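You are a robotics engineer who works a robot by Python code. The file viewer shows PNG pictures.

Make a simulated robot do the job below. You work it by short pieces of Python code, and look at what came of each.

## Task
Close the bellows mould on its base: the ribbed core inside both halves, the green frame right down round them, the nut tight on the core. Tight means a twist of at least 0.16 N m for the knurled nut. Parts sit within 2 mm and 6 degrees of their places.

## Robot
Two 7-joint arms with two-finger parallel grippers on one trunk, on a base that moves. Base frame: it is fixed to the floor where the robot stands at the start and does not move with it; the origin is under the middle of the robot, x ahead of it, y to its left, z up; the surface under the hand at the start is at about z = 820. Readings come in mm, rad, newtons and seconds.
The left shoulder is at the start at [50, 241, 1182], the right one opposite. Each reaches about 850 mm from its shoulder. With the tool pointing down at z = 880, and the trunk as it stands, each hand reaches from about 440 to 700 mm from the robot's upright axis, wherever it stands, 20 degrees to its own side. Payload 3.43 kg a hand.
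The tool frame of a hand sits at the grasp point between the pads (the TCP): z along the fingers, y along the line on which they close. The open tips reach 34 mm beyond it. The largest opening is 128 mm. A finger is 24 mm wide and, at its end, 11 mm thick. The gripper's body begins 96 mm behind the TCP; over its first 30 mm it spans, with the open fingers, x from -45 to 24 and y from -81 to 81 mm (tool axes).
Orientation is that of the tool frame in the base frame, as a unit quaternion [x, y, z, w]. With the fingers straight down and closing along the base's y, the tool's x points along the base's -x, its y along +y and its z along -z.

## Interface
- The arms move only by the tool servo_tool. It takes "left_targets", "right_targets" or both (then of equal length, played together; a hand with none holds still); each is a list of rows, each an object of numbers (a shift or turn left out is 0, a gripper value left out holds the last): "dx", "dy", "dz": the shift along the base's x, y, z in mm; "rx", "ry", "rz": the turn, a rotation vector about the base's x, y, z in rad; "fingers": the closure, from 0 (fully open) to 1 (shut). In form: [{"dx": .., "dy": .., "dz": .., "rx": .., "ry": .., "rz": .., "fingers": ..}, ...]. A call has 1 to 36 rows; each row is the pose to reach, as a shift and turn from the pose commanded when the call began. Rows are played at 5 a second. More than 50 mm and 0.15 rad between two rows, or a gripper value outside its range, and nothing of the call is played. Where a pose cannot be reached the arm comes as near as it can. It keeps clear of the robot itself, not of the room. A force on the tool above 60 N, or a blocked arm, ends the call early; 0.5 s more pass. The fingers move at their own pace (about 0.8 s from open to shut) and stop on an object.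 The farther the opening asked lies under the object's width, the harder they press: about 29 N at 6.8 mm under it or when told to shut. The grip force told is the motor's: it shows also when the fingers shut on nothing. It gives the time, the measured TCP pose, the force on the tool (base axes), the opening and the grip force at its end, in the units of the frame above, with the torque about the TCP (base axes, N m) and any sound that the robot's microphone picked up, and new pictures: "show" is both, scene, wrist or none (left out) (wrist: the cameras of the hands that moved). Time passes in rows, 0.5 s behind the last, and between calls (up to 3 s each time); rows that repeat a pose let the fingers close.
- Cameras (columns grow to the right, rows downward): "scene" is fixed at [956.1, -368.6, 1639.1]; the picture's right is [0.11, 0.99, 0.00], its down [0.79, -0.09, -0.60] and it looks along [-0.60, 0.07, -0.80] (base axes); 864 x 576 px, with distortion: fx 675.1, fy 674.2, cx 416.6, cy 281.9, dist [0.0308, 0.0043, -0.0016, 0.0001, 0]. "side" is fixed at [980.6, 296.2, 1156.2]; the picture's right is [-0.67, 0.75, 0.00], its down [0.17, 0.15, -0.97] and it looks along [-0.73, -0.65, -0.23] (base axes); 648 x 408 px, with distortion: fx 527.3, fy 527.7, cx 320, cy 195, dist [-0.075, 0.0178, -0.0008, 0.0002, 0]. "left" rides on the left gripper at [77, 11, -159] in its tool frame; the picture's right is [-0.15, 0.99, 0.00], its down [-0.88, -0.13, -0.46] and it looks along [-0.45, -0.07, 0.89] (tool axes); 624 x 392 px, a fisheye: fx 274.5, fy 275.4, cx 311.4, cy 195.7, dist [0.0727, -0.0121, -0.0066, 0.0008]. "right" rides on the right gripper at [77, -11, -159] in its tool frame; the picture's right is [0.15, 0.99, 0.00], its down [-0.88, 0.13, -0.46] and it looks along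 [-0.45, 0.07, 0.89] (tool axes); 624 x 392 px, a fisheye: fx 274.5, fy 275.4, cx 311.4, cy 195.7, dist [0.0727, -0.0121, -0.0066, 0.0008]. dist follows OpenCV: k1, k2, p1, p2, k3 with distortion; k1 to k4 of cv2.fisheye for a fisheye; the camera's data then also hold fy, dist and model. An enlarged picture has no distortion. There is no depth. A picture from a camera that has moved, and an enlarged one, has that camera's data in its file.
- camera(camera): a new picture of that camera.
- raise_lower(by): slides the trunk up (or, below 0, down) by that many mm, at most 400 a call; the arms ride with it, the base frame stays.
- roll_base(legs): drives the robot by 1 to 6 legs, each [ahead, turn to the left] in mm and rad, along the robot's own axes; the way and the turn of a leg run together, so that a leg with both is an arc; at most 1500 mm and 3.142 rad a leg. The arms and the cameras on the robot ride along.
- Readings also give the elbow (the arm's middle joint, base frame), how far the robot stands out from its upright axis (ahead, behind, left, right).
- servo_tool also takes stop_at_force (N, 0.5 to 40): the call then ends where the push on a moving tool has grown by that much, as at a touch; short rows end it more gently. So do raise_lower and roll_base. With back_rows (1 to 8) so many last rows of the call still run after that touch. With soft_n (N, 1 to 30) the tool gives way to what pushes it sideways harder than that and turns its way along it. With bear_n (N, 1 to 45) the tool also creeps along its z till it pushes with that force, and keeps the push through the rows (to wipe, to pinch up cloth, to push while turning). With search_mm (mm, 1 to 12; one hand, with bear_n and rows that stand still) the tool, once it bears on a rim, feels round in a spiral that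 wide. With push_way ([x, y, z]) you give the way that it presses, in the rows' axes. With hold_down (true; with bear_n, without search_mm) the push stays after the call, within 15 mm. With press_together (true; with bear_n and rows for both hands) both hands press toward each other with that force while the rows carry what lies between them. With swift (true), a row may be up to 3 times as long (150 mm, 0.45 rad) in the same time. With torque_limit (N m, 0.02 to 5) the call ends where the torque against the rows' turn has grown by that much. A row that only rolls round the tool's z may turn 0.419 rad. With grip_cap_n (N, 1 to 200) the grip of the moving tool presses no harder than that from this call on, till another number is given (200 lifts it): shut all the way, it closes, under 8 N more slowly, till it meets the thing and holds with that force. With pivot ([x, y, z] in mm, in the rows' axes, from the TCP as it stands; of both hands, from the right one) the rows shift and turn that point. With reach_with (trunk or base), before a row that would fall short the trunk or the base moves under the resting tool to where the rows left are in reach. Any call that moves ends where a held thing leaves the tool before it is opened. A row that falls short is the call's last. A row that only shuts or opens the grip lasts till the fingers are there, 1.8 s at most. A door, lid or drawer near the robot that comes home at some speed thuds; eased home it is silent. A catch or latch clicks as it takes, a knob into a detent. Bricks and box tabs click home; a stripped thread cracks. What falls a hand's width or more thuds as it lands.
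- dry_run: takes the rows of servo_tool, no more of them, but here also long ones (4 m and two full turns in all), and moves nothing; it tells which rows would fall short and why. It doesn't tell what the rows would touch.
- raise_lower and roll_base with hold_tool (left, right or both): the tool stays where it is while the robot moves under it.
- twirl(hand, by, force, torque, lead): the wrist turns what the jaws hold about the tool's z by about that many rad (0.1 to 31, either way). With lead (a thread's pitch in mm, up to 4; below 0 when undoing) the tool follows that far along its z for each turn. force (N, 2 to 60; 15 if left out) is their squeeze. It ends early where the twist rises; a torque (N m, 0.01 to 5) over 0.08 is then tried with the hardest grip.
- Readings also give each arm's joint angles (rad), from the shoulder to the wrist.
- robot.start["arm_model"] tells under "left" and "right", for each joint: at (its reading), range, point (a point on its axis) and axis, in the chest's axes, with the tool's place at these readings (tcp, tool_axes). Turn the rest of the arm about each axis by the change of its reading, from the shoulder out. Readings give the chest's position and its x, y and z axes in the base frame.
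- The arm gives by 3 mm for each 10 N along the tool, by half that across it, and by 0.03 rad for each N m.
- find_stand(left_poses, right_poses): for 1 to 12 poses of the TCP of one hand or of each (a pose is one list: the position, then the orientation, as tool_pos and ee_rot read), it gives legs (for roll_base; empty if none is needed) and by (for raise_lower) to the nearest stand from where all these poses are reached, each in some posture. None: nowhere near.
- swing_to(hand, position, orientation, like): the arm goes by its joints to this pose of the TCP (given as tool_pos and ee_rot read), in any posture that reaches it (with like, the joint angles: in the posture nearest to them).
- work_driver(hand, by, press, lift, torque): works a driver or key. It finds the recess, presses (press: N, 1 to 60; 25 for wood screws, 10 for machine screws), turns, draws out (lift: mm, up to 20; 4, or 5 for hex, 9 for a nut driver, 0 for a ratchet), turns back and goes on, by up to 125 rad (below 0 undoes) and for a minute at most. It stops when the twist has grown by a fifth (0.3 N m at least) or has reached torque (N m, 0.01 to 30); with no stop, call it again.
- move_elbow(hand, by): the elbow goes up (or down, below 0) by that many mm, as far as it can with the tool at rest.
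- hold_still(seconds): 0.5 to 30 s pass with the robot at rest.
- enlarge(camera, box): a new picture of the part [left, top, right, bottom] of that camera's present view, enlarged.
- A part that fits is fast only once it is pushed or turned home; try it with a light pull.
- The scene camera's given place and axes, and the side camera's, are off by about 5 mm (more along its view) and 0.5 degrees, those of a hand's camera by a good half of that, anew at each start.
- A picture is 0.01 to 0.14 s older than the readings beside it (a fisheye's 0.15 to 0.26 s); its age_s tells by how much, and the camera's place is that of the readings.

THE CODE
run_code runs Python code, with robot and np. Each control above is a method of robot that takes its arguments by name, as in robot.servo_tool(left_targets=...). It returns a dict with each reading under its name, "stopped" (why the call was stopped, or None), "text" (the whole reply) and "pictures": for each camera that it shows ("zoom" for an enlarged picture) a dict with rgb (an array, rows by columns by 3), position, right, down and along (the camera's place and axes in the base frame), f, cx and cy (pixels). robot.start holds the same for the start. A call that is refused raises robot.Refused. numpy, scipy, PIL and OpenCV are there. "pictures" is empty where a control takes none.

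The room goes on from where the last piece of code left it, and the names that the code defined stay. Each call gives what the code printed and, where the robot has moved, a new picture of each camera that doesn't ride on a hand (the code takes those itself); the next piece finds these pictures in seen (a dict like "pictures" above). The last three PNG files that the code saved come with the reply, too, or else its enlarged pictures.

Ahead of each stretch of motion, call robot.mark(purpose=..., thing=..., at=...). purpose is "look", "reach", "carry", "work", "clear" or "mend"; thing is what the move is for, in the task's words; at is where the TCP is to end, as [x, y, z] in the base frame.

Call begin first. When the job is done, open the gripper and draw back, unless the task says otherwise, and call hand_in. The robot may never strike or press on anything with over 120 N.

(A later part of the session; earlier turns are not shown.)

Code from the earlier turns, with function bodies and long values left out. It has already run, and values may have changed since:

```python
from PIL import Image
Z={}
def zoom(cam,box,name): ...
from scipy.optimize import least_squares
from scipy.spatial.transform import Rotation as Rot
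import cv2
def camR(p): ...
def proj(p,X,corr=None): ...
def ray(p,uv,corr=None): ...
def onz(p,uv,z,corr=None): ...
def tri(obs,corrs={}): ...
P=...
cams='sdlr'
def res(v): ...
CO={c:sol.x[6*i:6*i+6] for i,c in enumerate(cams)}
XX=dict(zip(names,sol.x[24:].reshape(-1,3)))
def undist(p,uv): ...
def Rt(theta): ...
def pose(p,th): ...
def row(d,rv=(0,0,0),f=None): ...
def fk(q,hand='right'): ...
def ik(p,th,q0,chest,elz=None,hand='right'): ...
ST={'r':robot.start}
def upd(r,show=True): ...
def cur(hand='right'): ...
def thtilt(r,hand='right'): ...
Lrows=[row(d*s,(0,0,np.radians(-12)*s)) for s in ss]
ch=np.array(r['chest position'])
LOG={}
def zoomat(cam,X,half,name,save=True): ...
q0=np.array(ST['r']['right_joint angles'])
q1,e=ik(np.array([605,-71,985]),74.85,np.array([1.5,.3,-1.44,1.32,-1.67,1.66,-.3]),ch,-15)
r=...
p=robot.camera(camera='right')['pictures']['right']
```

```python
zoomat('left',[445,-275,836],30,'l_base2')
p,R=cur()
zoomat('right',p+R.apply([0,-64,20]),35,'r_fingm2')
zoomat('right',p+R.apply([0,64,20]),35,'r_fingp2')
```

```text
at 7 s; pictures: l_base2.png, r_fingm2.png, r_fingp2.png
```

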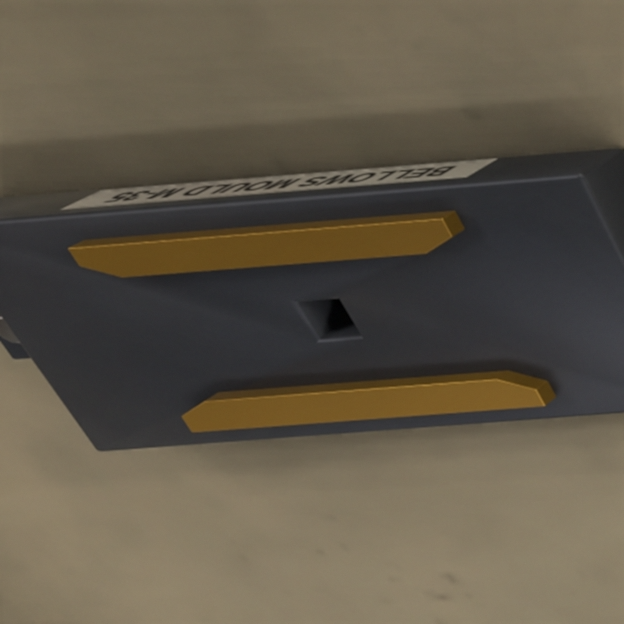

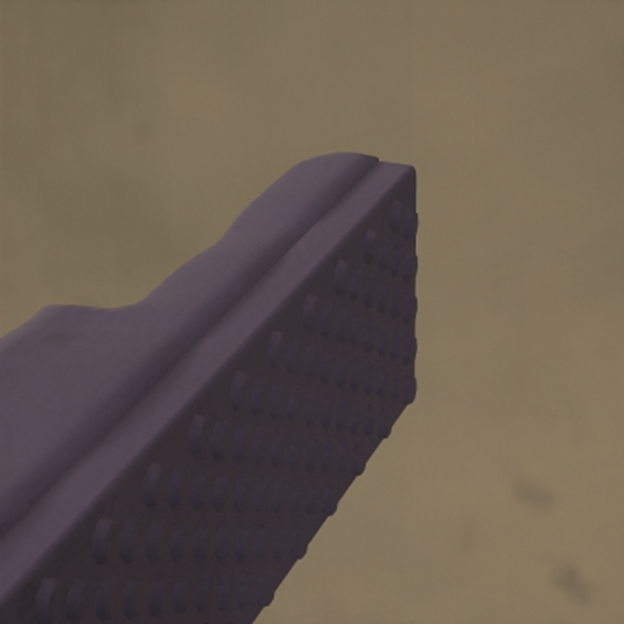

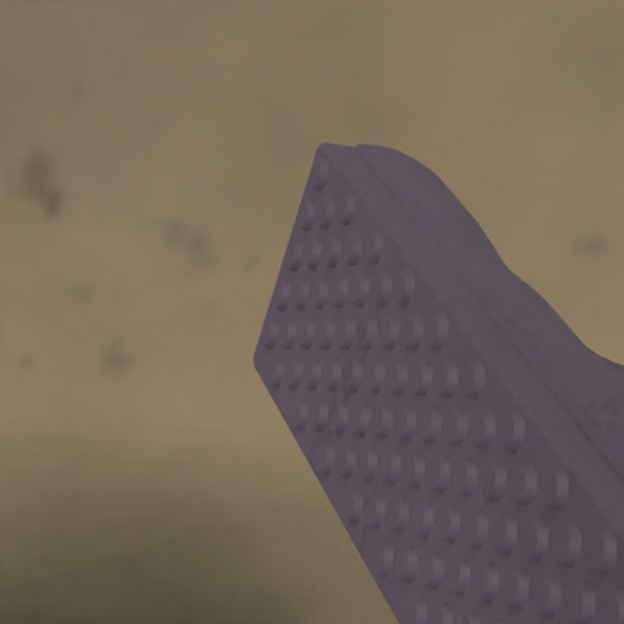

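```python
import re
def add(img,d):
    for n,uv in d.items(): P.setdefault(n,{})[img]=uv
P['b_n+'].pop('l_base',None)
add('r_base1',{'b_n-':(114,141),'b_n+':(551,333),'b_f+':(456,490),'b_f-':(41,326),'h_n-':(289,308),'h_n+':(321,319),'h_f+':(307,349),'h_f-':(274,337),'r_n-':(203,206),'r_n+':(460,318),'r_f+':(385,449),'r_f-':(139,353)})
add('r_halfA1',{'A_f-':(121,378),'A_f+':(314,298),'A_b+':(396,414),'A_b-':(206,491),'Ab_b+':(589,347),'Ab_f+':(509,224)})
add('l_frame1',{'F_n-':(164,229),'F_n+':(414,236),'F_f+':(432,505),'F_f-':(195,497),'Fi_n-':(199,283),'Fi_n+':(384,289),'Fi_f+':(398,459),'Fi_f-':(219,452),'Fb_n+':(445,151)})
add('r_core2',{'S_n+':(194,100),'S_f+':(511,149),'S_f-':(455,451),'S_n-':(162,409),'C_top':(326,405),'C_sh':(326.5,373.5)})
add('r_nut2',{'N':(373.5,349.5)})
add('r_frame2',{'F_n+':(148,360),'F_f+':(581,385),'Fi_n+':(224,401),'Fi_f+':(494,416),'Fb_n+':(128,240),'Fb_f+':(523,261)})
add('r_base2',{'b_n+':(140,298),'b_f+':(548,348),'bb_f+':(566,304)})
add('l_base2',{'b_n+':(582,175),'b_f-':(98,451),'h_n-':(295,301),'h_n+':(339,298),'h_f+':(363,339),'h_f-':(317,342),'r_n-':(68,249),'r_n+':(444,217),'r_f+':(545,406),'r_f-':(191,432)})
def vid(k):
    m=re.search(r'(\d+)$',k); return k[0]+(m.group(1) if m else '0')
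# fingertip corners in tool frame, seen by the right camera
FT=[('r_fingm2',(415,165),(1,-1)),('r_fingm2',(415,400),(-1,-1)),('r_fingp2',(321,142),(1,1)),('r_fingp2',(253,360),(-1,1))]
Rct=np.array([[0.146,0.9893,0],[-0.8807,0.130,-0.4555],[-0.4507,0.0665,0.8902]]).T
Rct=Rot.from_matrix(Rct).as_matrix(); pct=np.array([77,-11,-159.])
def toolfromcam(p):
    R=camR(p)@Rct.T; return p['position']-R@pct,R
def bundle(verbose=True):
    global CO,XX,VC
    names=[n for n in P if len(P[n])>=2]
    views=sorted({vid(k) for n in names for k in P[n] if k[0] in 'lr'})
    X0=np.array([XX[n] if n in XX else tri(P[n],CO) for n in names])
    imgs=sorted({k for n in names for k in P[n]})
    idx={k:[i for i,n in enumerate(names) if k in P[n]] for k in imgs}
    uvs={k:np.array([P[names[i]][k] for i in idx[k]],float) for k in imgs}
    nv=len(views)
    def unpack(v):
        co={c:v[6*i:6*i+6] for i,c in enumerate(cams)}
        vc={w:v[24+6*i:30+6*i] for i,w in enumerate(views)}
        return co,vc,v[24+6*nv:].reshape(-1,3)
    def res(v):
        co,vc,X=unpack(v); r=[]
        for k in imgs: r.append(((proj(Z[k],X[idx[k]],co[k[0]]+vc.get(vid(k),0))-uvs[k])/1.2).ravel())
        for c in cams:
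            s=1 if c in 'sd' else .55
            r.append(co[c]/(np.array([3,3,5,.005,.005,.005])*s))
        for w in views: r.append(vc[w]/np.array([.6,.6,.6,.001,.001,.001]))
        return np.concatenate(r)
    s=least_squares(res,np.r_[np.concatenate([CO[c] for c in cams]),np.zeros(6*nv),X0.ravel()],loss='soft_l1',f_scale=1.5,x_scale='jac',max_nfev=40)
    CO,VC,X=unpack(s.x); XX=dict(zip(names,X))
    print('cost',s.cost); 
    for k in CO: print(k,CO[k])
    for k in VC: print(k,VC[k])
    if verbose:
        for n in names: print(n,XX[n].round(1),[np.linalg.norm(proj(Z[k],XX[n],cc(k))[0]-uv).round(1).item() for k,uv in P[n].items()])
def cc(k): return CO[k[0]]+VC.get(vid(k),0)
bundle()
for k,uv,(sx,sy) in FT:
    t,R=toolfromcam(Z[k]); c,d=ray(Z[k],uv,CO['r']); c=R.T@(c-t); d=R.T@d
    print(c.round(1),(c+d*(34-c[2])/d[2]).round(1))
print(toolfromcam(Z['r_core2']))
```

```text
cost 77.01966269928361
s [ 2.9097 -3.4956 -2.934  -0.0023  0.0007  0.0056]
d [-1.5233  2.0574  2.0886  0.0034 -0.0037  0.0038]
l [-0.6601 -1.5111  5.981  -0.0004 -0.0007 -0.0047]
r [-0.0514  3.3299 -2.2452  0.0048 -0.0035  0.002 ]
l0 [ 0.1322  0.4966 -0.0329 -0.0015 -0.0002 -0.001 ]
l1 [-0.3976 -0.3165 -0.1288  0.0004 -0.0006 -0.0001]
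l2 [ 0.1506 -0.3263  0.3449  0.0006  0.0007  0.0005]
r0 [-0.1552  1.7488  0.1111 -0.0018  0.0001  0.0001]
r1 [ 0.1937 -0.3238 -1.5882  0.0003 -0.0001  0.0012]
r2 [-0.0433 -0.2411  0.7559  0.0024 -0.0003 -0.001 ]
b_n- [ 384.7 -358.2  836.5] [0.9, 0.7, 1.3, 1.3, 0.6]
b_n+ [ 433.9 -176.2  836.4] [1.0, 0.5, 1.5, 2.3, 0.7, 0.5]
b_f+ [ 509.7 -196.5  836.7] [0.2, 1.2, 0.3, 1.0, 0.6, 1.5]
b_f- [ 460.5 -378.5  837.3] [1.2, 0.9, 1.4, 1.3, 0.2, 0.6]
bb_f+ [ 510.3 -196.6  820.6] [1.0, 1.9, 1.7]
bb_f- [ 460.3 -379.   819.5] [0.7, 0.8]
h_n- [ 439.  -282.1  837.1] [0.8, 1.3, 0.9, 1.1, 0.5, 1.0]
h_n+ [ 442.3 -268.9  837.2] [0.6, 0.6, 1.0, 0.3, 1.5, 0.8]
h_f+ [ 455.9 -272.3  837.3] [0.5, 1.8, 1.0, 0.5, 2.4, 0.7]
h_f- [ 452.2 -285.9  837.4] [0.3, 1.3, 1.4, 0.1, 1.0, 0.2]
r_n- [ 402.4 -322.2  842.2] [1.0, 0.7, 0.2, 0.4, 0.3, 0.6]
r_n+ [ 431.1 -216.1  841.8] [0.5, 0.2, 1.9, 1.9, 1.9, 2.0]
r_f+ [ 492.1 -232.6  842.3] [0.2, 1.2, 0.8, 1.2, 0.4, 0.8]
r_f- [ 463.7 -338.4  842.8] [0.8, 0.7, 0.9, 0.3, 1.2, 0.9]
A_f- [ 447.3 -649.1  880.9] [0.9, 0.5, 1.5, 1.8, 0.5]
A_f+ [ 427.7 -612.7  880.7] [0.5, 0.3, 0.3, 1.0, 0.3]
A_b+ [ 447.4 -602.4  880.5] [0.4, 1.1, 0.8, 0.6, 0.9]
A_b- [ 466.9 -638.7  880.7] [0.9, 0.6, 2.0, 0.4, 0.5]
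Ab_b+ [ 451.  -600.9  820.8] [0.3, 0.3, 1.5, 0.5, 0.6]
Ab_f+ [ 427.6 -613.1  821.2] [0.7, 1.2, 0.4, 0.5]
B_fn [ 513.7 -526.1  880.3] [0.6, 1.1, 0.5]
B_bn [ 517.5 -504.2  880.3] [0.4, 0.8, 0.2]
B_bf [ 558.2 -511.3  880.8] [0.1, 0.4, 0.3]
B_ff [ 554.4 -533.2  880.7] [0.5, 0.8, 0.4]
Bb_bn [ 518.4 -500.5  821.1] [0.7, 1.1, 0.9]
Bb_bf [ 558.9 -507.5  821.1] [0.5, 2.4, 1.0]
Bb_ff [ 555.1 -532.6  821.4] [0.1, 0.2]
F_n- [ 624.  -270.8  859.9] [1.7, 0.5, 0.5, 1.7]
F_n+ [ 634.  -214.7  859.7] [0.4, 0.9, 0.2, 0.5, 1.0]
F_f+ [ 709.5 -228.7  860. ] [0.7, 1.9, 0.7, 0.3, 1.1]
F_f- [ 699.2 -285.1  860.1] [0.8, 1.2, 0.3, 0.5]
Fi_n- [ 639.2 -266.4  860.3] [0.3, 0.8, 0.4, 0.4]
Fi_n+ [ 646.8 -224.6  860.3] [0.5, 0.9, 0.7, 0.4, 1.0]
Fi_f+ [ 694.4 -233.5  860.5] [0.4, 0.2, 0.6, 0.5, 0.8]
Fi_f- [ 686.7 -275.3  860.4] [0.9, 0.4, 0.2, 0.9]
Fb_f+ [ 710.1 -229.   821. ] [0.7, 0.9, 0.3]
Fb_f- [ 699.7 -285.1  820.9] [0.3, 0.4]
Fb_n+ [ 634.3 -215.1  820.5] [0.6, 0.8, 0.3, 1.0]
C_top [605.9 -72.5 910.2] [1.3, 1.9, 0.7, 1.5]
C_sh [606.  -72.4 894.6] [0.9, 0.6, 1.2, 1.5]
S_n- [569.9 -93.6 835. ] [0.5, 1.3, 0.4]
S_n+ [585.5 -36.  834.8] [0.4, 0.2, 0.4, 0.4]
S_f+ [642.6 -51.5 835.3] [0.3, 0.3, 1.2, 0.6]
S_f- [ 627.1 -109.2  835.4] [0.4, 0.3, 0.8, 0.7]
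N [359.8 -82.1 832.4] [0.1, 0.3, 0.2]
[  75.1  -10.8 -162.5] [  9.8 -63.6  34. ]
[  75.1  -10.8 -162.5] [-13.9 -63.5  34. ]
[  75.1  -10.8 -162.5] [ 9.7 64.7 34. ]
[  75.1  -10.8 -162.5] [-13.3  64.5  34. ]
(array([606.9439, -71.0675, 986.2988]), array([[ 0.262 ,  0.9651, -0.0019],
       [ 0.965 , -0.262 , -0.0036],
       [-0.004 , -0.0008, -1.    ]]))
at 7 s; pictures: none, as the robot has not moved
```

```python
LEVEL=[['b_n-','b_n+','b_f+','b_f-'],['Ab_b+','Ab_f+','Bb_bn','Bb_bf','Bb_ff','Fb_f+','Fb_f-','Fb_n+','bb_f+','bb_f-'],['S_n-','S_n+','S_f+','S_f-'],['A_f-','A_f+','A_b+','A_b-','B_fn','B_bn','B_bf','B_ff'],['r_n-','r_n+','r_f+','r_f-']]
def toolcam(k):
    p=dict(Z[k]); p['position']=pct; p['right'],p['down'],p['along']=Rct.T; return p
def bundle(verbose=True):
    global CO,XX,VC
    names=[n for n in P if len(P[n])>=2]
    views=sorted({vid(k) for n in names for k in P[n] if k[0] in 'lr'})
    X0=np.array([XX[n] if n in XX else tri(P[n],CO) for n in names])
    imgs=sorted({k for n in names for k in P[n]})
    idx={k:[i for i,n in enumerate(names) if k in P[n]] for k in imgs}
    uvs={k:np.array([P[names[i]][k] for i in idx[k]],float) for k in imgs}
    nv=len(views)
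    def unpack(v):
        co={c:v[6*i:6*i+6] for i,c in enumerate(cams)}
        vc={w:v[24+6*i:30+6*i] for i,w in enumerate(views)}
        return co,vc,v[24+6*nv:].reshape(-1,3)
    def res(v):
        co,vc,X=unpack(v); r=[]
        for k in imgs: r.append(((proj(Z[k],X[idx[k]],co[k[0]]+vc.get(vid(k),0))-uvs[k])/1.2).ravel())
        for c in cams:
            s=1 if c in 'sd' else .55
            r.append(co[c]/(np.array([3,3,5,.005,.005,.005])*s))
        for w in views: r.append(vc[w]/np.array([1,1,1,.0015,.0015,.0015]))
        for k,uv,(sx,sy) in FT: r.append((proj(toolcam(k),np.array([12*sx,64*sy,34.]),co['r'])[0]-uv)/3)
        for g in LEVEL:
            z=X[[names.index(n) for n in g],2]; r.append((z-z.mean())/.4)
        return np.concatenate(r)
    s=least_squares(res,np.r_[np.concatenate([CO[c] for c in cams]),np.zeros(6*nv),X0.ravel()],loss='soft_l1',f_scale=2,x_scale='jac',max_nfev=40)
    CO,VC,X=unpack(s.x); XX=dict(zip(names,X))
    print('cost',s.cost); 
    for k in CO: print(k,CO[k])
    for k in VC: print(k,VC[k])
    if verbose:
        for n in names:
            if verbose is True or n[0] in verbose: print(n,XX[n].round(1),[np.linalg.norm(proj(Z[k],XX[n],cc(k))[0]-uv).round(1).item() for k,uv in P[n].items()])
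bundle()
# core profile from side view
ax=XX['C_sh'][:2]
def onaxisplane(k,uv,ax):
    c,d=ray(Z[k],uv,cc(k)); n=np.r_[ax-c[:2],0]; n/=np.linalg.norm(n); x=c+d*((np.r_[ax,0]-c)@n)/(d@n)
    return round(float(np.cross(n,x-np.r_[ax,x[2]])[2]),1),round(float(x[2]),1)
for uv in [(258,136),(356,136),(259,166),(356,166),(260,196),(356,196),(260,226),(356,226),(266,256),(349,256),(266,265),(280,86),(333,86),(294,60),(319,60)]: print(uv,onaxisplane('d_core',uv,ax))
```

```text
cost 79.65067211586448
s [ 2.1679 -2.5987 -5.1637 -0.0014  0.0014  0.0049]
d [-0.8293  3.2363 -0.4611  0.0036 -0.0034  0.0019]
l [ 0.0298 -1.9854  4.8081  0.001   0.0002 -0.0038]
r [-0.3009  1.4758 -3.0052  0.0046 -0.0034  0.0024]
l0 [ 0.1444  0.2771  0.0552 -0.0013 -0.0005 -0.0013]
l1 [-0.4795 -0.4174 -0.166   0.0005 -0.0004 -0.0004]
l2 [ 0.3379 -0.5062  0.6162  0.001   0.001   0.0007]
r0 [ 0.0488  1.6236 -0.0138 -0.0019  0.0006  0.0007]
r1 [ 0.4521 -0.2331 -1.6012  0.0001  0.0002  0.0016]
r2 [ 0.0411  0.3438  1.445   0.0035 -0.0014 -0.0022]
b_n- [ 383.4 -358.2  834.6] [1.1, 0.4, 1.5, 1.2, 0.7]
b_n+ [ 432.9 -175.5  834.7] [1.0, 0.4, 1.6, 2.2, 0.9, 0.3]
b_f+ [ 509.  -195.9  834.8] [0.3, 1.2, 0.2, 1.1, 0.5, 1.4]
b_f- [ 459.4 -378.7  835. ] [1.3, 0.8, 1.1, 1.3, 0.3, 0.6]
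bb_f+ [ 509.5 -195.9  818.5] [1.0, 1.7, 1.7]
bb_f- [ 459.6 -379.   818. ] [0.6, 2.0]
h_n- [ 437.9 -281.9  835.1] [0.9, 1.3, 1.0, 1.2, 0.4, 1.1]
h_n+ [ 441.2 -268.6  835.3] [0.5, 0.6, 1.1, 0.2, 1.5, 0.8]
h_f+ [ 454.9 -272.   835.4] [0.4, 1.8, 1.0, 0.4, 2.4, 0.7]
h_f- [ 451.2 -285.7  835.4] [0.2, 1.3, 1.4, 0.1, 0.9, 0.2]
r_n- [ 401.1 -322.1  840.3] [0.8, 0.6, 0.3, 0.4, 0.3, 0.5]
r_n+ [ 430.  -215.5  840.1] [0.7, 0.5, 1.8, 2.1, 1.7, 2.0]
r_f+ [ 491.3 -232.1  840.4] [0.2, 1.3, 0.8, 1.0, 0.4, 0.9]
r_f- [ 462.7 -338.5  840.6] [0.5, 0.7, 0.9, 0.4, 1.3, 1.0]
A_f- [ 446.2 -650.8  878.5] [0.8, 0.7, 1.2, 1.7, 0.6]
A_f+ [ 426.5 -614.1  878.4] [0.4, 0.2, 0.2, 0.9, 0.3]
A_b+ [ 446.3 -603.7  878.3] [0.5, 1.0, 0.8, 0.6, 0.9]
A_b- [ 465.9 -640.2  878.4] [0.9, 0.6, 1.9, 0.4, 0.4]
Ab_b+ [ 449.9 -602.2  818.4] [0.4, 0.3, 1.5, 0.5, 0.7]
Ab_f+ [ 426.4 -614.4  818.5] [0.7, 1.3, 0.4, 0.5]
B_fn [ 513.  -527.   878.2] [0.7, 1.1, 0.5]
B_bn [ 516.8 -505.   878.2] [0.5, 0.8, 0.4]
B_bf [ 557.6 -512.2  878.4] [0.0, 0.6, 0.2]
B_ff [ 553.8 -534.2  878.4] [0.4, 0.6, 0.5]
Bb_bn [ 517.6 -501.3  818.5] [0.8, 1.1, 0.9]
Bb_bf [ 558.3 -508.4  818.5] [0.6, 2.2, 1.1]
Bb_ff [ 554.3 -533.7  818.6] [0.2, 0.6]
F_n- [ 623.7 -270.6  857.8] [1.7, 0.6, 0.5, 1.6]
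F_n+ [ 633.7 -214.1  857.7] [0.4, 1.0, 0.3, 0.5, 1.0]
F_f+ [ 709.6 -228.2  857.9] [0.7, 1.9, 0.5, 0.4, 1.1]
F_f- [ 699.3 -284.9  857.9] [0.9, 1.1, 0.3, 0.5]
Fi_n- [ 639.  -266.1  858.2] [0.3, 0.8, 0.4, 0.5]
Fi_n+ [ 646.7 -224.1  858.2] [0.5, 0.9, 0.7, 0.4, 1.0]
Fi_f+ [ 694.5 -233.   858.3] [0.4, 0.2, 0.5, 0.5, 0.8]
Fi_f- [ 686.7 -275.   858.2] [0.9, 0.4, 0.2, 0.9]
Fb_f+ [ 710.2 -228.4  818.6] [0.7, 1.2, 0.3]
Fb_f- [ 699.7 -284.8  818.5] [0.2, 0.3]
Fb_n+ [ 634.  -214.5  818.4] [0.7, 0.7, 0.4, 0.9]
C_top [605.6 -71.4 908.7] [1.3, 1.7, 0.8, 1.6]
C_sh [605.7 -71.2 893. ] [0.9, 0.6, 1.3, 1.5]
S_n- [569.3 -92.5 833.2] [0.5, 1.3, 0.4]
S_n+ [585.  -34.7 833.1] [0.2, 0.4, 0.5, 0.2]
S_f+ [642.3 -50.2 833.3] [0.3, 0.3, 1.1, 0.7]
S_f- [ 626.9 -108.1  833.4] [0.6, 0.3, 0.7, 0.7]
N [358.4 -81.  830.8] [0.1, 0.1, 0.1]
(258, 136) (15.1, 876.9)
(356, 136) (-15.0, 876.1)
(259, 166) (15.0, 866.7)
(356, 166) (-14.9, 866.0)
(260, 196) (14.9, 856.5)
(356, 196) (-14.9, 855.7)
(260, 226) (15.0, 846.3)
(356, 226) (-14.8, 845.4)
(266, 256) (13.3, 835.9)
(349, 256) (-12.6, 835.1)
(266, 265) (13.4, 832.7)
(280, 86) (8.1, 893.4)
(333, 86) (-8.0, 893.0)
(294, 60) (3.8, 901.9)
(319, 60) (-3.9, 901.7)
at 7 s; pictures: none, as the robot has not moved
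```

```python
from scipy.interpolate import PchipInterpolator
CMD={'p':np.array([605,-71,985.]),'th':74.85,'w':128.}
def fo(w): return float(np.clip(1-w/128,0,1))
def plan(wps,vmax=44,wmax=0.14,nmin=3,ramp=2):
    """wps: list of (x,y,z,theta,width); smooth path from CMD, trapezoid timing"""
    A=np.array([[*CMD['p'],CMD['th'],CMD['w']]]+[list(w) for w in wps],float)
    seg=np.maximum(np.linalg.norm(np.diff(A[:,:3],axis=0),axis=1)/vmax,np.abs(np.radians(np.diff(A[:,3])))/wmax)+1e-3
    f=PchipInterpolator(np.r_[0,np.cumsum(seg)],A,axis=0)
    D=f(np.linspace(0,seg.sum(),600))
    c=np.r_[0,np.cumsum(np.maximum(np.linalg.norm(np.diff(D[:,:3],axis=0),axis=1)/vmax,np.abs(np.radians(np.diff(D[:,3])))/wmax)+1e-9)]
    n=max(nmin,int(np.ceil(c[-1]))+ramp)
    wt=np.array([min(1,(i+1)/(ramp+1),(n-i)/(ramp+1)) for i in range(n)])
    s=np.cumsum(wt)/wt.sum()*c[-1]
    return np.array([np.interp(s,c,D[:,j]) for j in range(5)]).T
def torows(Q,fingers=True):
    return [row(q[:3]-CMD['p'],(0,0,np.radians(q[3]-CMD['th'])),fo(q[4]) if fingers and abs(Q[:,4]-CMD['w']).max()>1e-6 else None) for q in Q]
def play(Q,**kw):
    Q=np.array(Q,float)
    r=robot.servo_tool(right_targets=torows(Q),**kw)
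    CMD.update(p=Q[-1,:3].copy(),th=Q[-1,3],w=Q[-1,4])
    upd(r); print('   cmd',CMD['p'].round(1),round(CMD['th'],2),'meas-cmd',(cur()[0]-CMD['p']).round(1),'rows',len(Q))
    return r
def go(wps,**kw):
    pk={k:kw.pop(k) for k in list(kw) if k in('vmax','wmax','nmin','ramp')}
    return play(plan(wps,**pk),**kw)
def dry(wps):
    print(robot.dry_run(right_targets=torows(plan(wps)))['text'])
robot.mark(purpose='reach',thing='ribbed core',at=[605.5,-71.4,883])
r=go([(605.5,-71.4,930,74.85,62),(605.5,-71.4,883,74.85,44)],vmax=26)
zoomat('right',[605,-71,870],60,'r_core3')
zoomat('side',[605,-71,870],55,'d_core3')
print(toolfromcam(Z['r_core3'])[0])
```

```text
{'t': 8.9, 'stopped': None, 'right_tool_pos': [606.3, -70.8, 882.1], 'right_contact_force': [-0.2, 0.9, 0.1], 'right_torque': [0.01, 0.03, 0.02], 'right_grip_width': 45.3, 'right_grasp_force': 0.1, 'right_joint angles': [1.349, 0.286, -1.433, 1.29, -1.794, 1.588, -0.316]} theta/tilt [74.79 -0.11 -0.23]
    ["right joints allow a turn about the tool's z of: [3.491, -2.618]"]
   cmd [605.5 -71.4 883. ] 74.85 meas-cmd [ 0.8  0.6 -0.9] rows 6
[606.9218 -70.3139 882.7292]
at 9 s; pictures: scene, side, r_core3.png, d_core3.png
```

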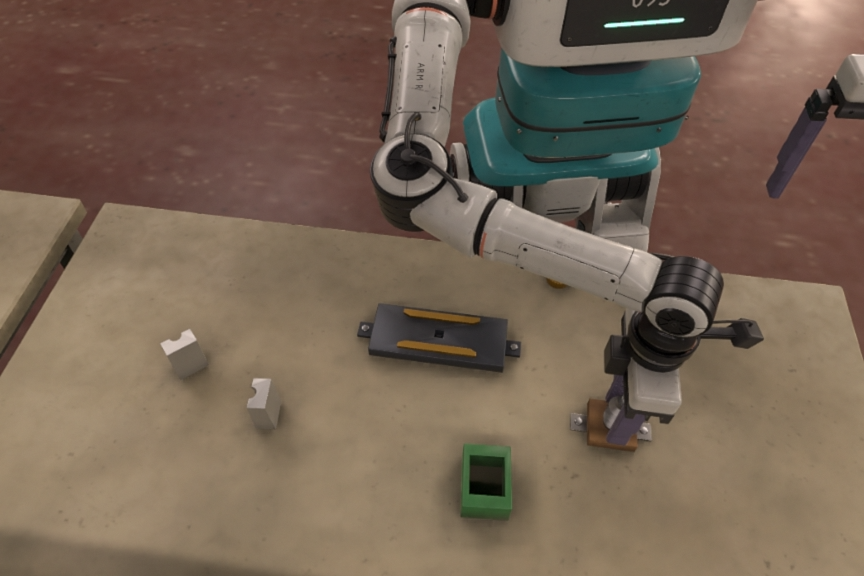

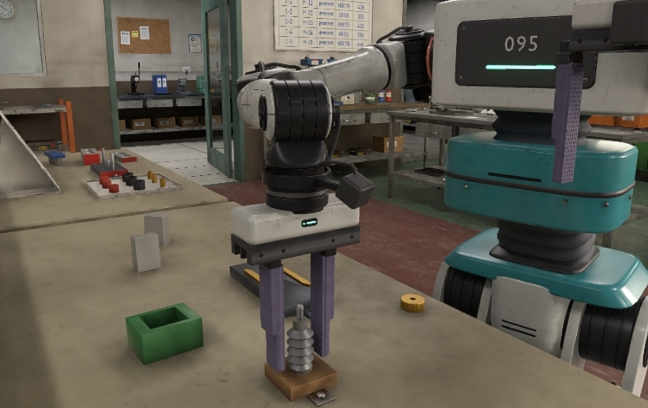

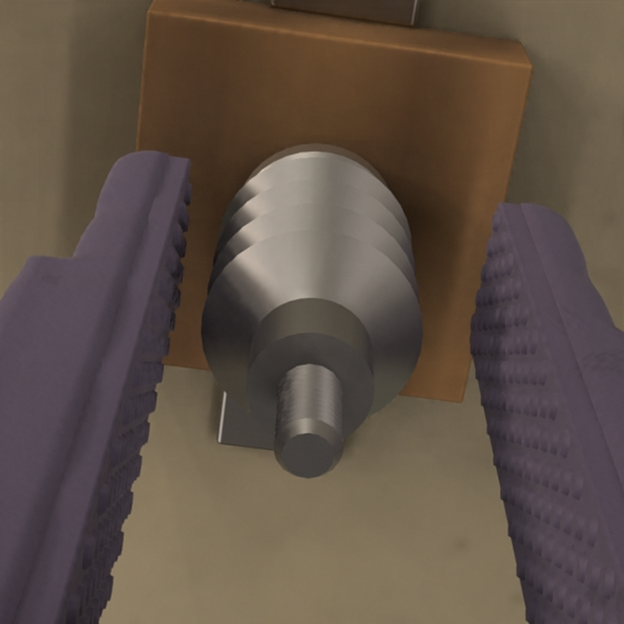

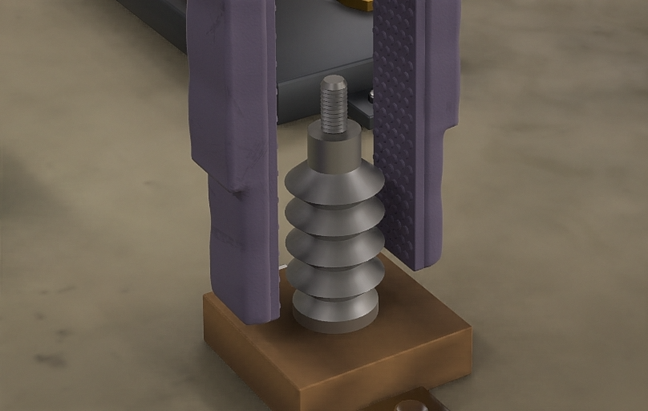

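```python
add('r_core3',{'S_n+':(148,12),'S_f+':(533,64),'S_f-':(462,403),'C_top':(309,455)})
def intool(k,uv,zt): return onz(toolcam(k),uv,zt,CO['r'])
def resect(k,obs,prior=1.5):
    """true tool pose from known world points in right-camera image k"""
    X=np.array([XX[n] if isinstance(n,str) else n for n in obs]); uv=np.array(list(obs.values()),float)
    s=least_squares(lambda v:np.r_[((proj(Z[k],X,CO['r']+v)-uv)/1.2).ravel(),v/np.array([prior]*3+[.002]*3)],np.zeros(6),x_scale='jac')
    v=CO['r']+s.x; R=camR(Z[k]); c=Z[k]['position']+R@v[:3]; R=R@Rot.from_rotvec(v[3:]).as_matrix()
    ct=pct+Rct@CO['r'][:3]; Rc=Rct@Rot.from_rotvec(CO['r'][3:]).as_matrix()
    Rw=R@Rc.T; t=c-Rw@ct; VC[vid(k)]=s.x
    print('resect',t.round(1),'theta',np.degrees([np.arctan2(Rw[1,0],Rw[0,0]),Rw[0,2],Rw[1,2]]).round(2),'res',(s.fun[:-6]*1.2).round(1))
    return t,Rw
t,Rw=resect('r_core3',{n:P[n]['r_core3'] for n in P if 'r_core3' in P[n]})
print(Rw.T@(XX['C_top']-t), Rw.T@(np.r_[XX['C_sh'][:2],833]-t))
print(intool('r_core3',(190,160),34),intool('r_core3',(500,203),34))
```

```text
resect [608.8 -70.6 883.8] theta [74.73  0.03 -0.32] res [-1.3 -0.4  1.2 -1.8 -0.   1.4  0.9  1.1]
[ -1.7953  -2.8289 -24.8946] [-1.236  -2.9695 50.7969]
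[ 11.4709 -23.0966  34.    ] [11.4556 23.3715 34.    ]
at 9 s; pictures: none, as the robot has not moved
```

```python
x,y=602.5,-72.1
r=play([(x,y,883,74.85,40),(x,y,883,74.85,36),(x,y,883,74.85,0),(x,y,883,74.85,0)])
zoomat('right',[605,-71,870],60,'r_core4')
```

```text
{'t': 10.2, 'stopped': None, 'right_tool_pos': [604.8, -71.9, 883.0], 'right_contact_force': [-0.7, -0.5, 0.2], 'right_torque': [-0.02, 0.0, -0.01], 'right_grip_width': 29.1, 'right_grasp_force': 29.0, 'right_joint angles': [1.347, 0.3, -1.429, 1.314, -1.794, 1.587, -0.307]} theta/tilt [74.79 -0.07  0.09]
    ["right joints allow a turn about the tool's z of: [3.491, -2.618]"]
   cmd [602.5 -72.1 883. ] 74.85 meas-cmd [2.3 0.2 0. ] rows 4
at 10 s; pictures: scene, side, r_core4.png
```

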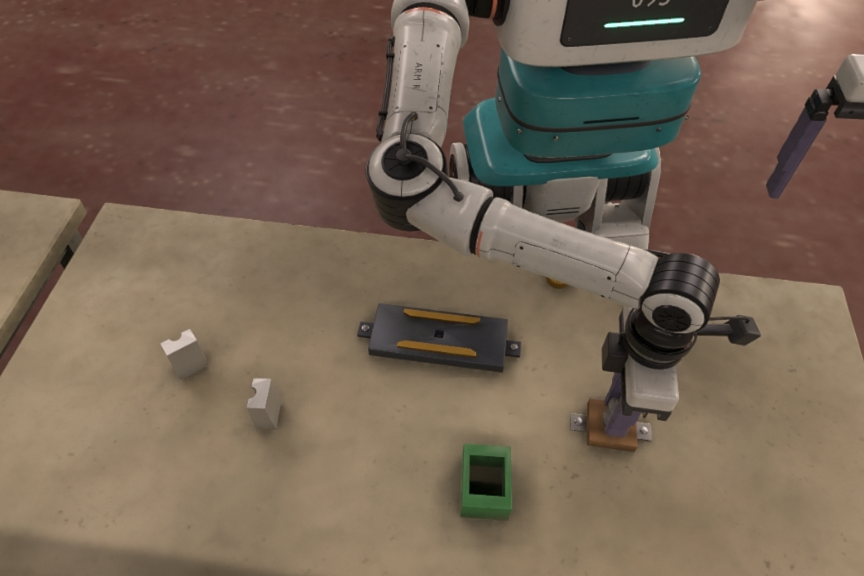

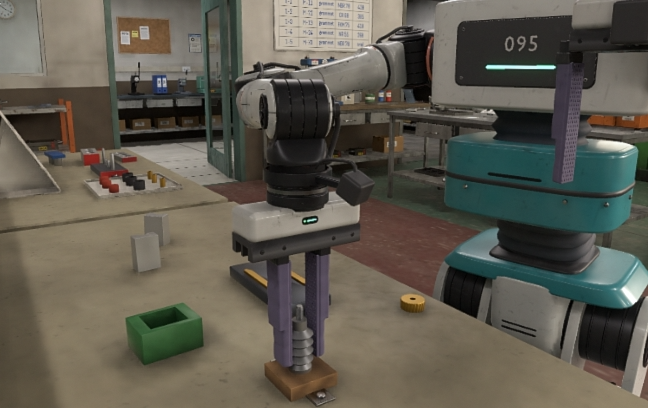

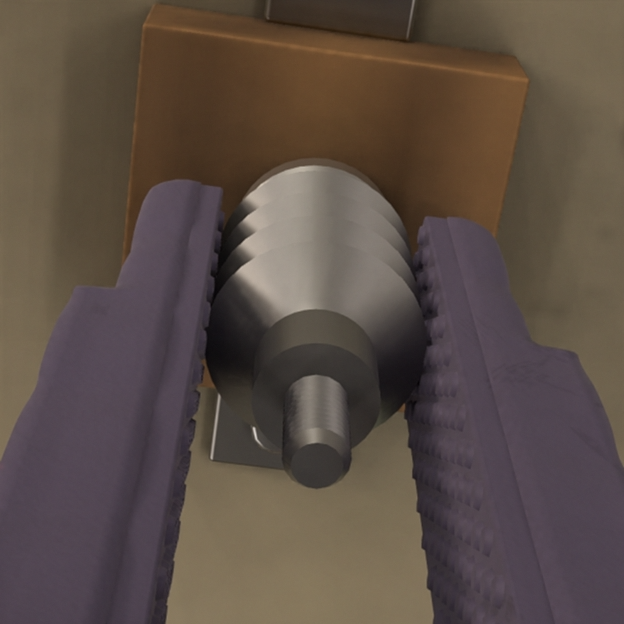

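```python
robot.mark(purpose='carry',thing='ribbed core',at=[446,-277,885])
Q1=[(x,y,z,74.85,0) for z in (886,892,901,914)]
sv=dict(CMD); CMD['p']=np.array([x,y,914.])
Q2=plan([(x-6,y-8,932,74.85,0),(460,-257,930,74.85,0),(444.5,-277.3,909,74.85,0)],vmax=42)
CMD.update(sv)
r=play(np.r_[np.array(Q1),Q2])
zoomat('right',[446,-277,860],75,'r_core5')
zoomat('side',[446,-277,875],38,'d_core5')
zoomat('left',[446,-277,865],30,'l_core5')
```

```text
{'t': 13.4, 'stopped': None, 'right_tool_pos': [445.4, -275.6, 909.1], 'right_contact_force': [0.3, 0.0, -2.6], 'right_torque': [-0.02, -0.01, 0.0], 'right_grip_width': 29.1, 'right_grasp_force': 28.3, 'right_joint angles': [1.25, 1.161, -1.335, 2.169, -1.705, 1.593, -0.311]} theta/tilt [74.79 -0.23  0.11]
    ["right joints allow a turn about the tool's z of: [3.316, -2.618]"]
   cmd [ 444.5 -277.3  909. ] 74.85 meas-cmd [0.9 1.7 0.1] rows 13
at 13 s; pictures: scene, side, r_core5.png, d_core5.png, l_core5.png
```

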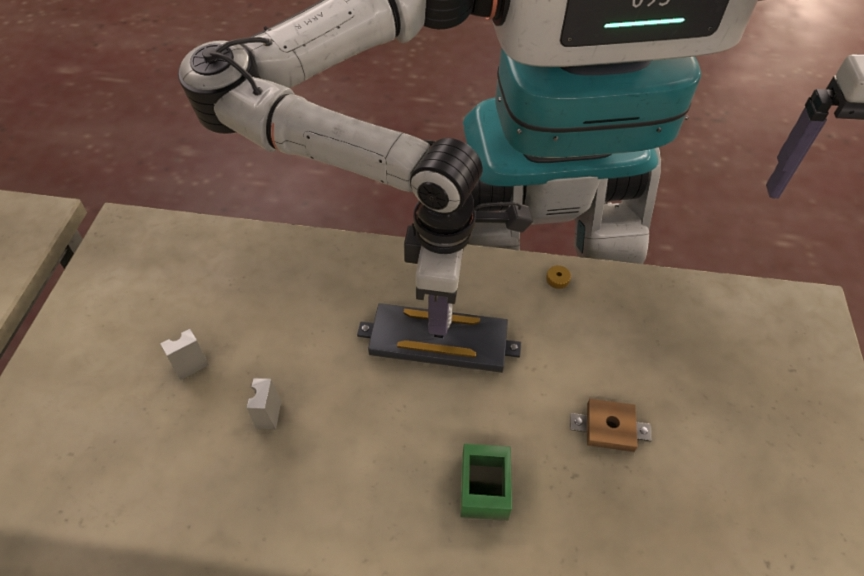

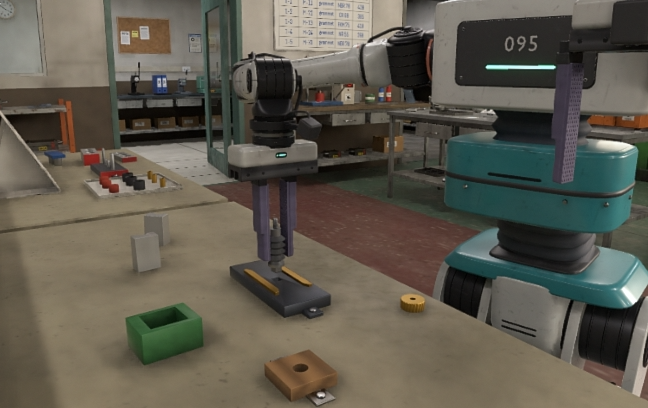

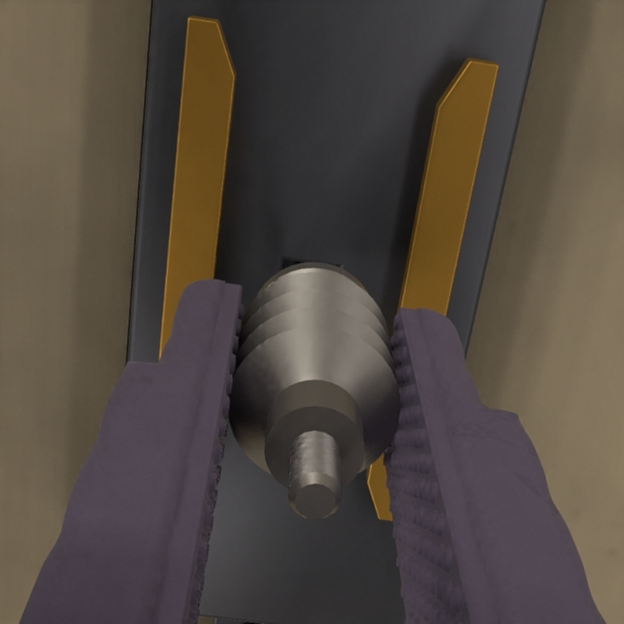

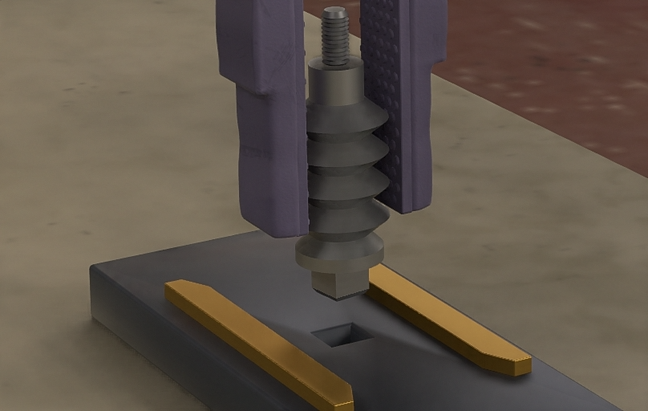

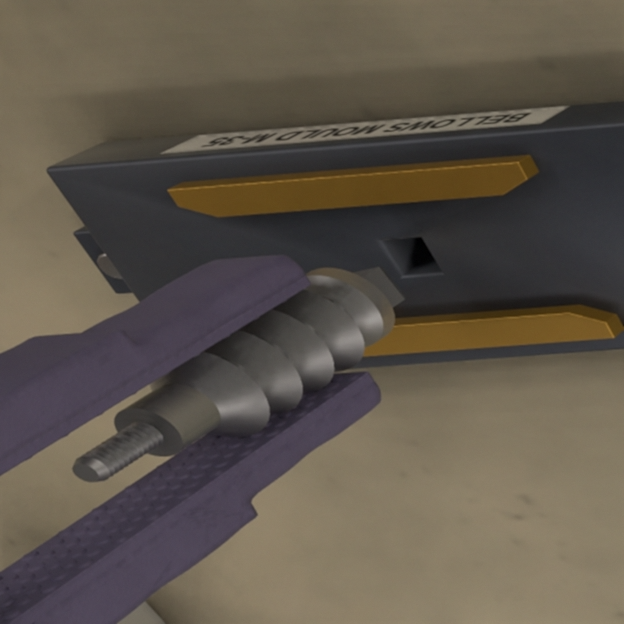

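```python
def crop(k,box,s=6,gamma=0.7,name=None,pts=None,lines=None):
    a=Z[k]['rgb'][box[1]:box[3],box[0]:box[2]].astype(float)/255
    a=(a/np.percentile(a,99.5)).clip(0,1)**gamma
    im=cv2.resize((a*255).astype(np.uint8),None,fx=s,fy=s,interpolation=cv2.INTER_CUBIC)
    tf=lambda uv:tuple(int(round(16*((uv[i]-box[i]+.5)*s-.5))) for i in (0,1))
    if pts is not None:
        for uv in pts: cv2.circle(im,tf(uv),32,(255,0,0),-1,cv2.LINE_AA,4)
    if lines is not None:
        for a_,b_ in lines: cv2.line(im,tf(a_),tf(b_),(255,0,0),1,cv2.LINE_AA,4)
    Image.fromarray(im).save((name or k+'_c')+'.png')
    return lambda u,v:(box[0]+(u+.5)/s-.5,box[1]+(v+.5)/s-.5)
zoomat('side',[446,-277,848],14,'d_peg5',False)
zoomat('left',[446,-277,848],9,'l_peg5',False)
cd=crop('d_peg5',(124,0,524,411),2)
cl=crop('l_peg5',(100,100,524,524),2)
print(Z['d_peg5']['f'],Z['l_peg5']['f'])
```

```text
7660.7 2327.8
at 13 s; pictures: d_peg5_c.png, l_peg5_c.png
```

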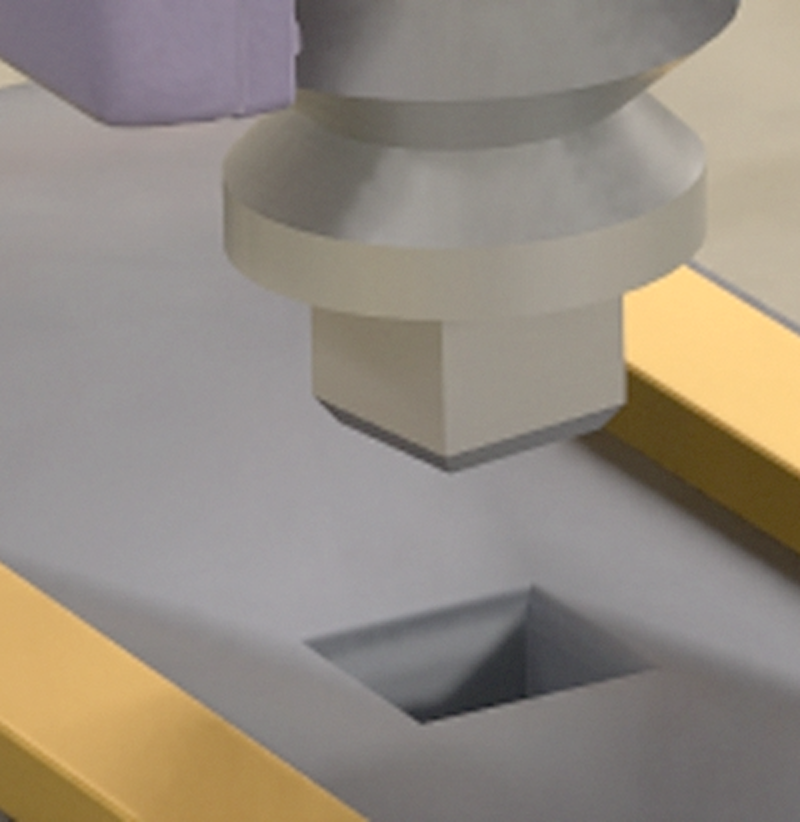

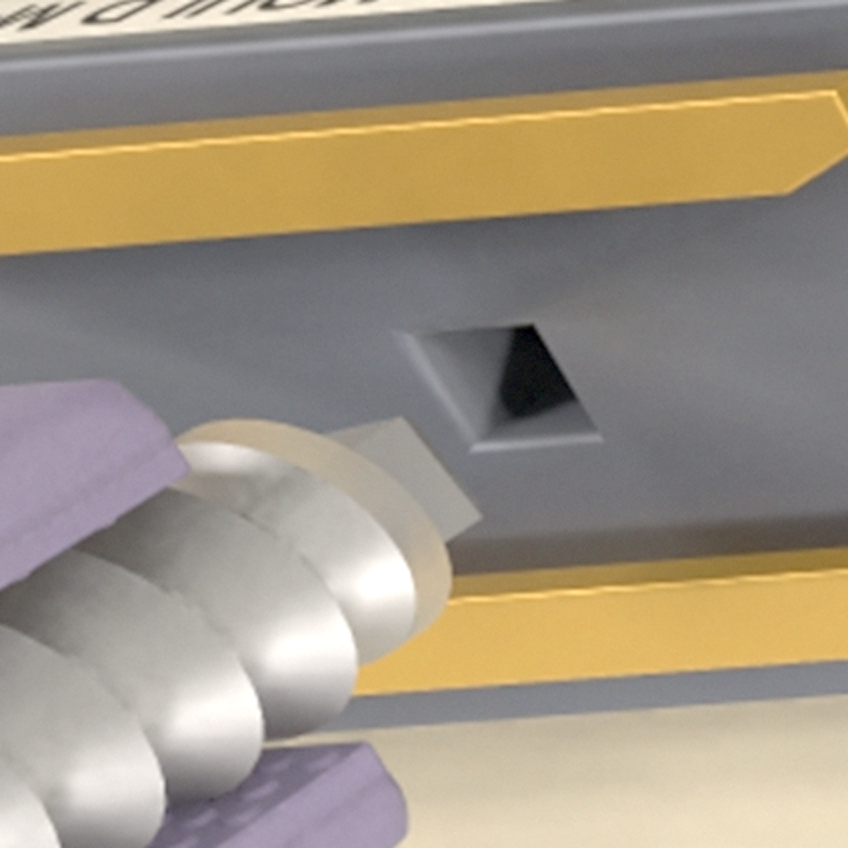

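```python
SG={'n-':(-1,-1),'n+':(1,-1),'f+':(1,1),'f-':(-1,1)}
def fitsq(obs,x0):
    def res(v):
        a=np.radians(v[3]); u=np.array([np.cos(a),np.sin(a),0]); w=np.array([np.sin(a),-np.cos(a),0])
        return np.concatenate([proj(Z[k],v[:3]+v[4]/2*(SG[n][0]*u+SG[n][1]*w),CO[k[0]]+(VC['l2'] if k[0]=='l' else 0))[0]-uv for k,n,uv in obs])
    s=least_squares(res,x0); print(s.x.round(2),s.fun.round(1)); return s.x
peg=fitsq([('d_peg5','f-',cd(316,398)),('d_peg5','f+',cd(444,457)),('d_peg5','n+',cd(627,402)),('l_peg5','n+',cl(402,417)),('l_peg5','f+',cl(482,519))],[446,-277,850,75,12])
soc=fitsq([('d_peg5','f-',cd(304,641)),('d_peg5','f+',cd(419,723)),('d_peg5','n+',cd(658,667)),('d_peg5','n-',cd(533,585)),('l_peg5','n-',cl(396,332)),('l_peg5','n+',cl(533,323)),('l_peg5','f+',cl(604,441)),('l_peg5','f-',cl(468,452))],[446,-277,835,75,14])
add('r_core5',{'r_n+':(187,18),'r_f+':(498,66),'h_n+':(281,257),'h_f+':(344,265)})
t,Rw=resect('r_core5',{n:P[n]['r_core5'] for n in P if 'r_core5' in P[n]})
print('stud top in tool',intool('r_core5',(314.5,501),-24.9),intool('r_core4',(317,466),-24.9))
print('peg by hand cam',t+Rw@np.array([0,0,60]))
```

```text
[ 447.73 -275.86  850.81   82.5    12.03] [-0.5 -1.   0.9  0.4 -0.1  1.   0.1  0.5 -0.5 -0. ]
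[ 446.38 -277.1   835.41   74.1    14.24] [-0.8 -0.9  2.   0.6 -0.6  1.3  0.5  0.6 -0.4  0.5 -0.1  0.5 -0.8  1.4 -0.7  0.2]
resect [ 447.6 -276.4  910.2] theta [74.74 -0.07  0.16] res [-0.3  1.3 -2.   0.8  2.6 -0.5 -0.2 -1.4]
stud top in tool [  0.0562   0.2844 -24.9   ] [ -0.0943   0.4666 -24.9   ]
peg by hand cam [ 447.5274 -276.2145  850.2374]
at 13 s; pictures: none, as the robot has not moved
```

```python
x,y,th=443.2,-278.3,67.4
r=play([(443.9,-277.8,906,71,0),(x,y,902,th,0),(x,y,898,th,0)])
zoomat('side',[446,-277,842],14,'d_peg6',False)
zoomat('left',[446,-277,842],9,'l_peg6',False)
cd=crop('d_peg6',(124,0,524,411),2)
cl=crop('l_peg6',(100,100,524,524),2)
```

```text
{'t': 14.4, 'stopped': None, 'right_tool_pos': [444.3, -278.2, 898.3], 'right_contact_force': [-0.4, 0.3, -2.5], 'right_torque': [0.0, 0.01, 0.01], 'right_grip_width': 29.1, 'right_grasp_force': 29.3, 'right_joint angles': [1.22, 1.168, -1.342, 2.169, -1.733, 1.567, -0.188]} theta/tilt [67.57 -0.32  0.06]
    ["right joints allow a turn about the tool's z of: [3.142, -2.793]"]
   cmd [ 443.2 -278.3  898. ] 67.4 meas-cmd [1.1 0.1 0.3] rows 3
at 14 s; pictures: scene, side, d_peg6_c.png, l_peg6_c.png
```

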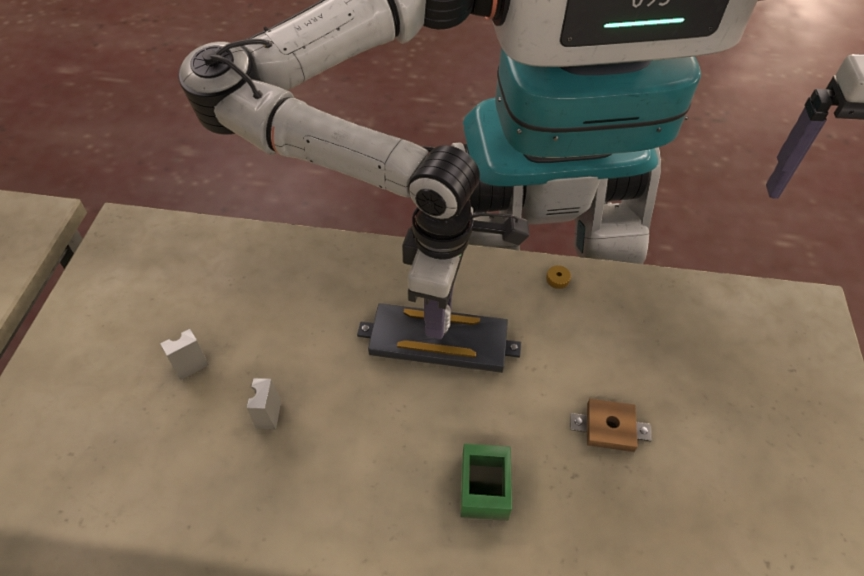

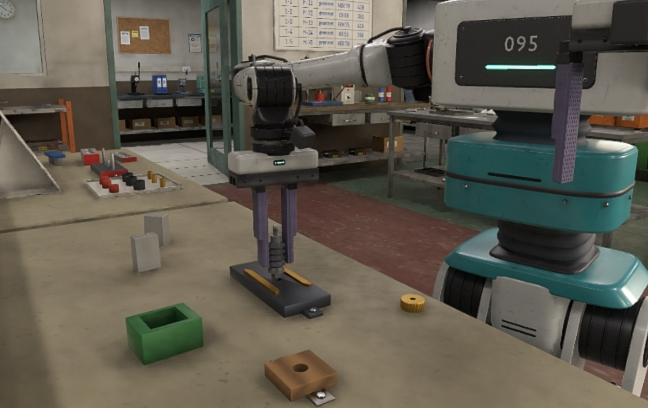

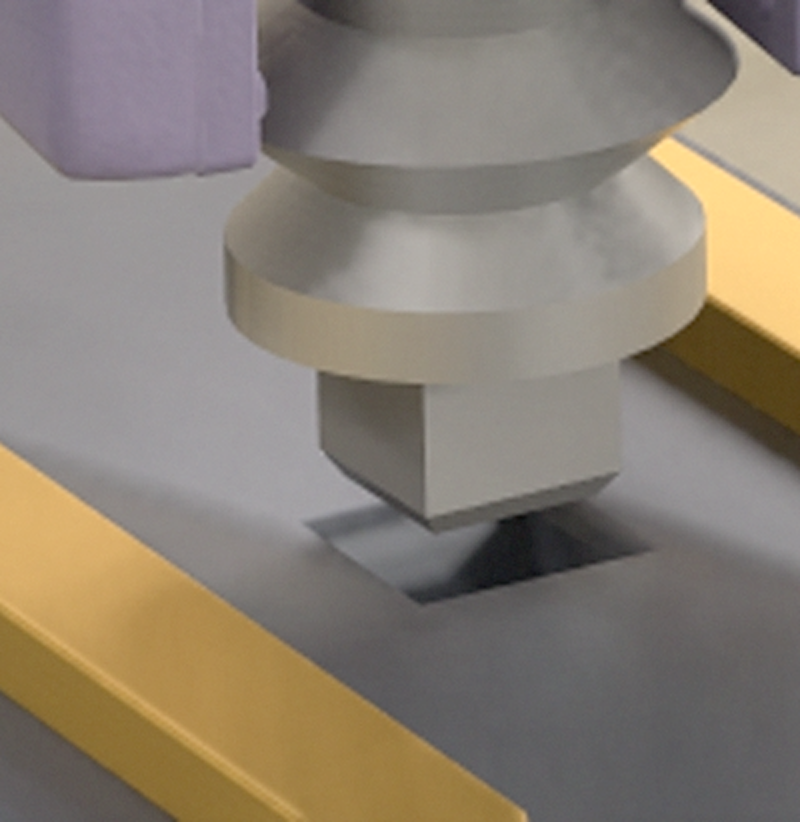

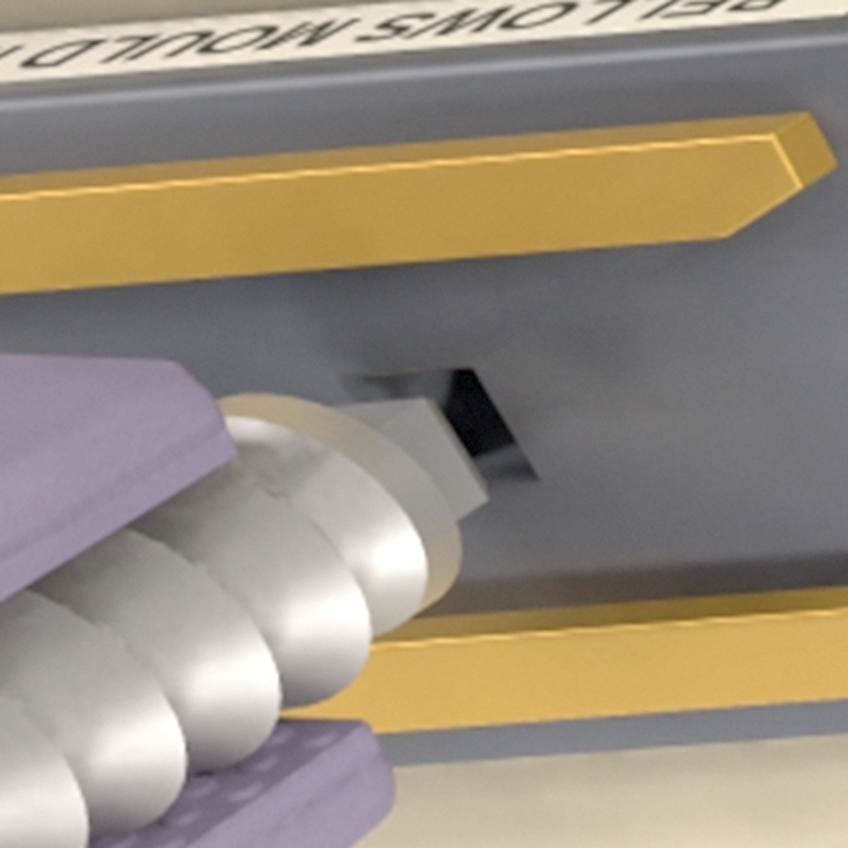

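```python
peg=fitsq([('d_peg6','f-',cd(322,450)),('d_peg6','f+',cd(426,517)),('d_peg6','n+',cd(621,471)),('l_peg6','n+',cl(427,397)),('l_peg6','f+',cl(487,498))],[446,-277,850,75,12])
x+=float(np.clip(soc[0]-peg[0],-.6,.6)); y+=float(np.clip(soc[1]-peg[1],-.6,.6))
r=play([(x,y,z,th,0) for z in np.arange(896,881,-2.)],stop_at_force=6)
zoomat('side',[446,-277,865],38,'d_core7')
zoomat('right',[446,-277,860],75,'r_core7')
```

```text
[ 446.05 -277.91  839.42   75.     11.96] [ 0.1 -0.4  0.5  0.9  0.3  0.8 -1.1  1.  -0.4  1. ]
{'t': 16.7, 'stopped': "stopped in row 8 (right hand): the force on the tool changed by as much as was asked; the commanded pose now lies on the row's line, as far along as the tool got", 'right_tool_pos': [443.9, -276.5, 885.5], 'right_contact_force': [-0.8, -0.2, 0.1], 'right_torque': [0.0, 0.0, 0.02], 'right_grip_width': 29.1, 'right_grasp_force': 28.7, 'right_joint angles': [1.19, 1.161, -1.356, 2.162, -1.77, 1.541, -0.187]} theta/tilt [67.41  0.    0.  ]
    ["right joints allow a turn about the tool's z of: [3.142, -2.793]", "stopped in row 8 (right hand): the force on the tool changed by as much as was asked; the commanded pose now lies on the row's line, as far along as the tool got"]
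   cmd [ 443.5 -277.7  882. ] 67.4 meas-cmd [0.4 1.2 3.5] rows 8
at 17 s; pictures: scene, side, d_core7.png, r_core7.png
```

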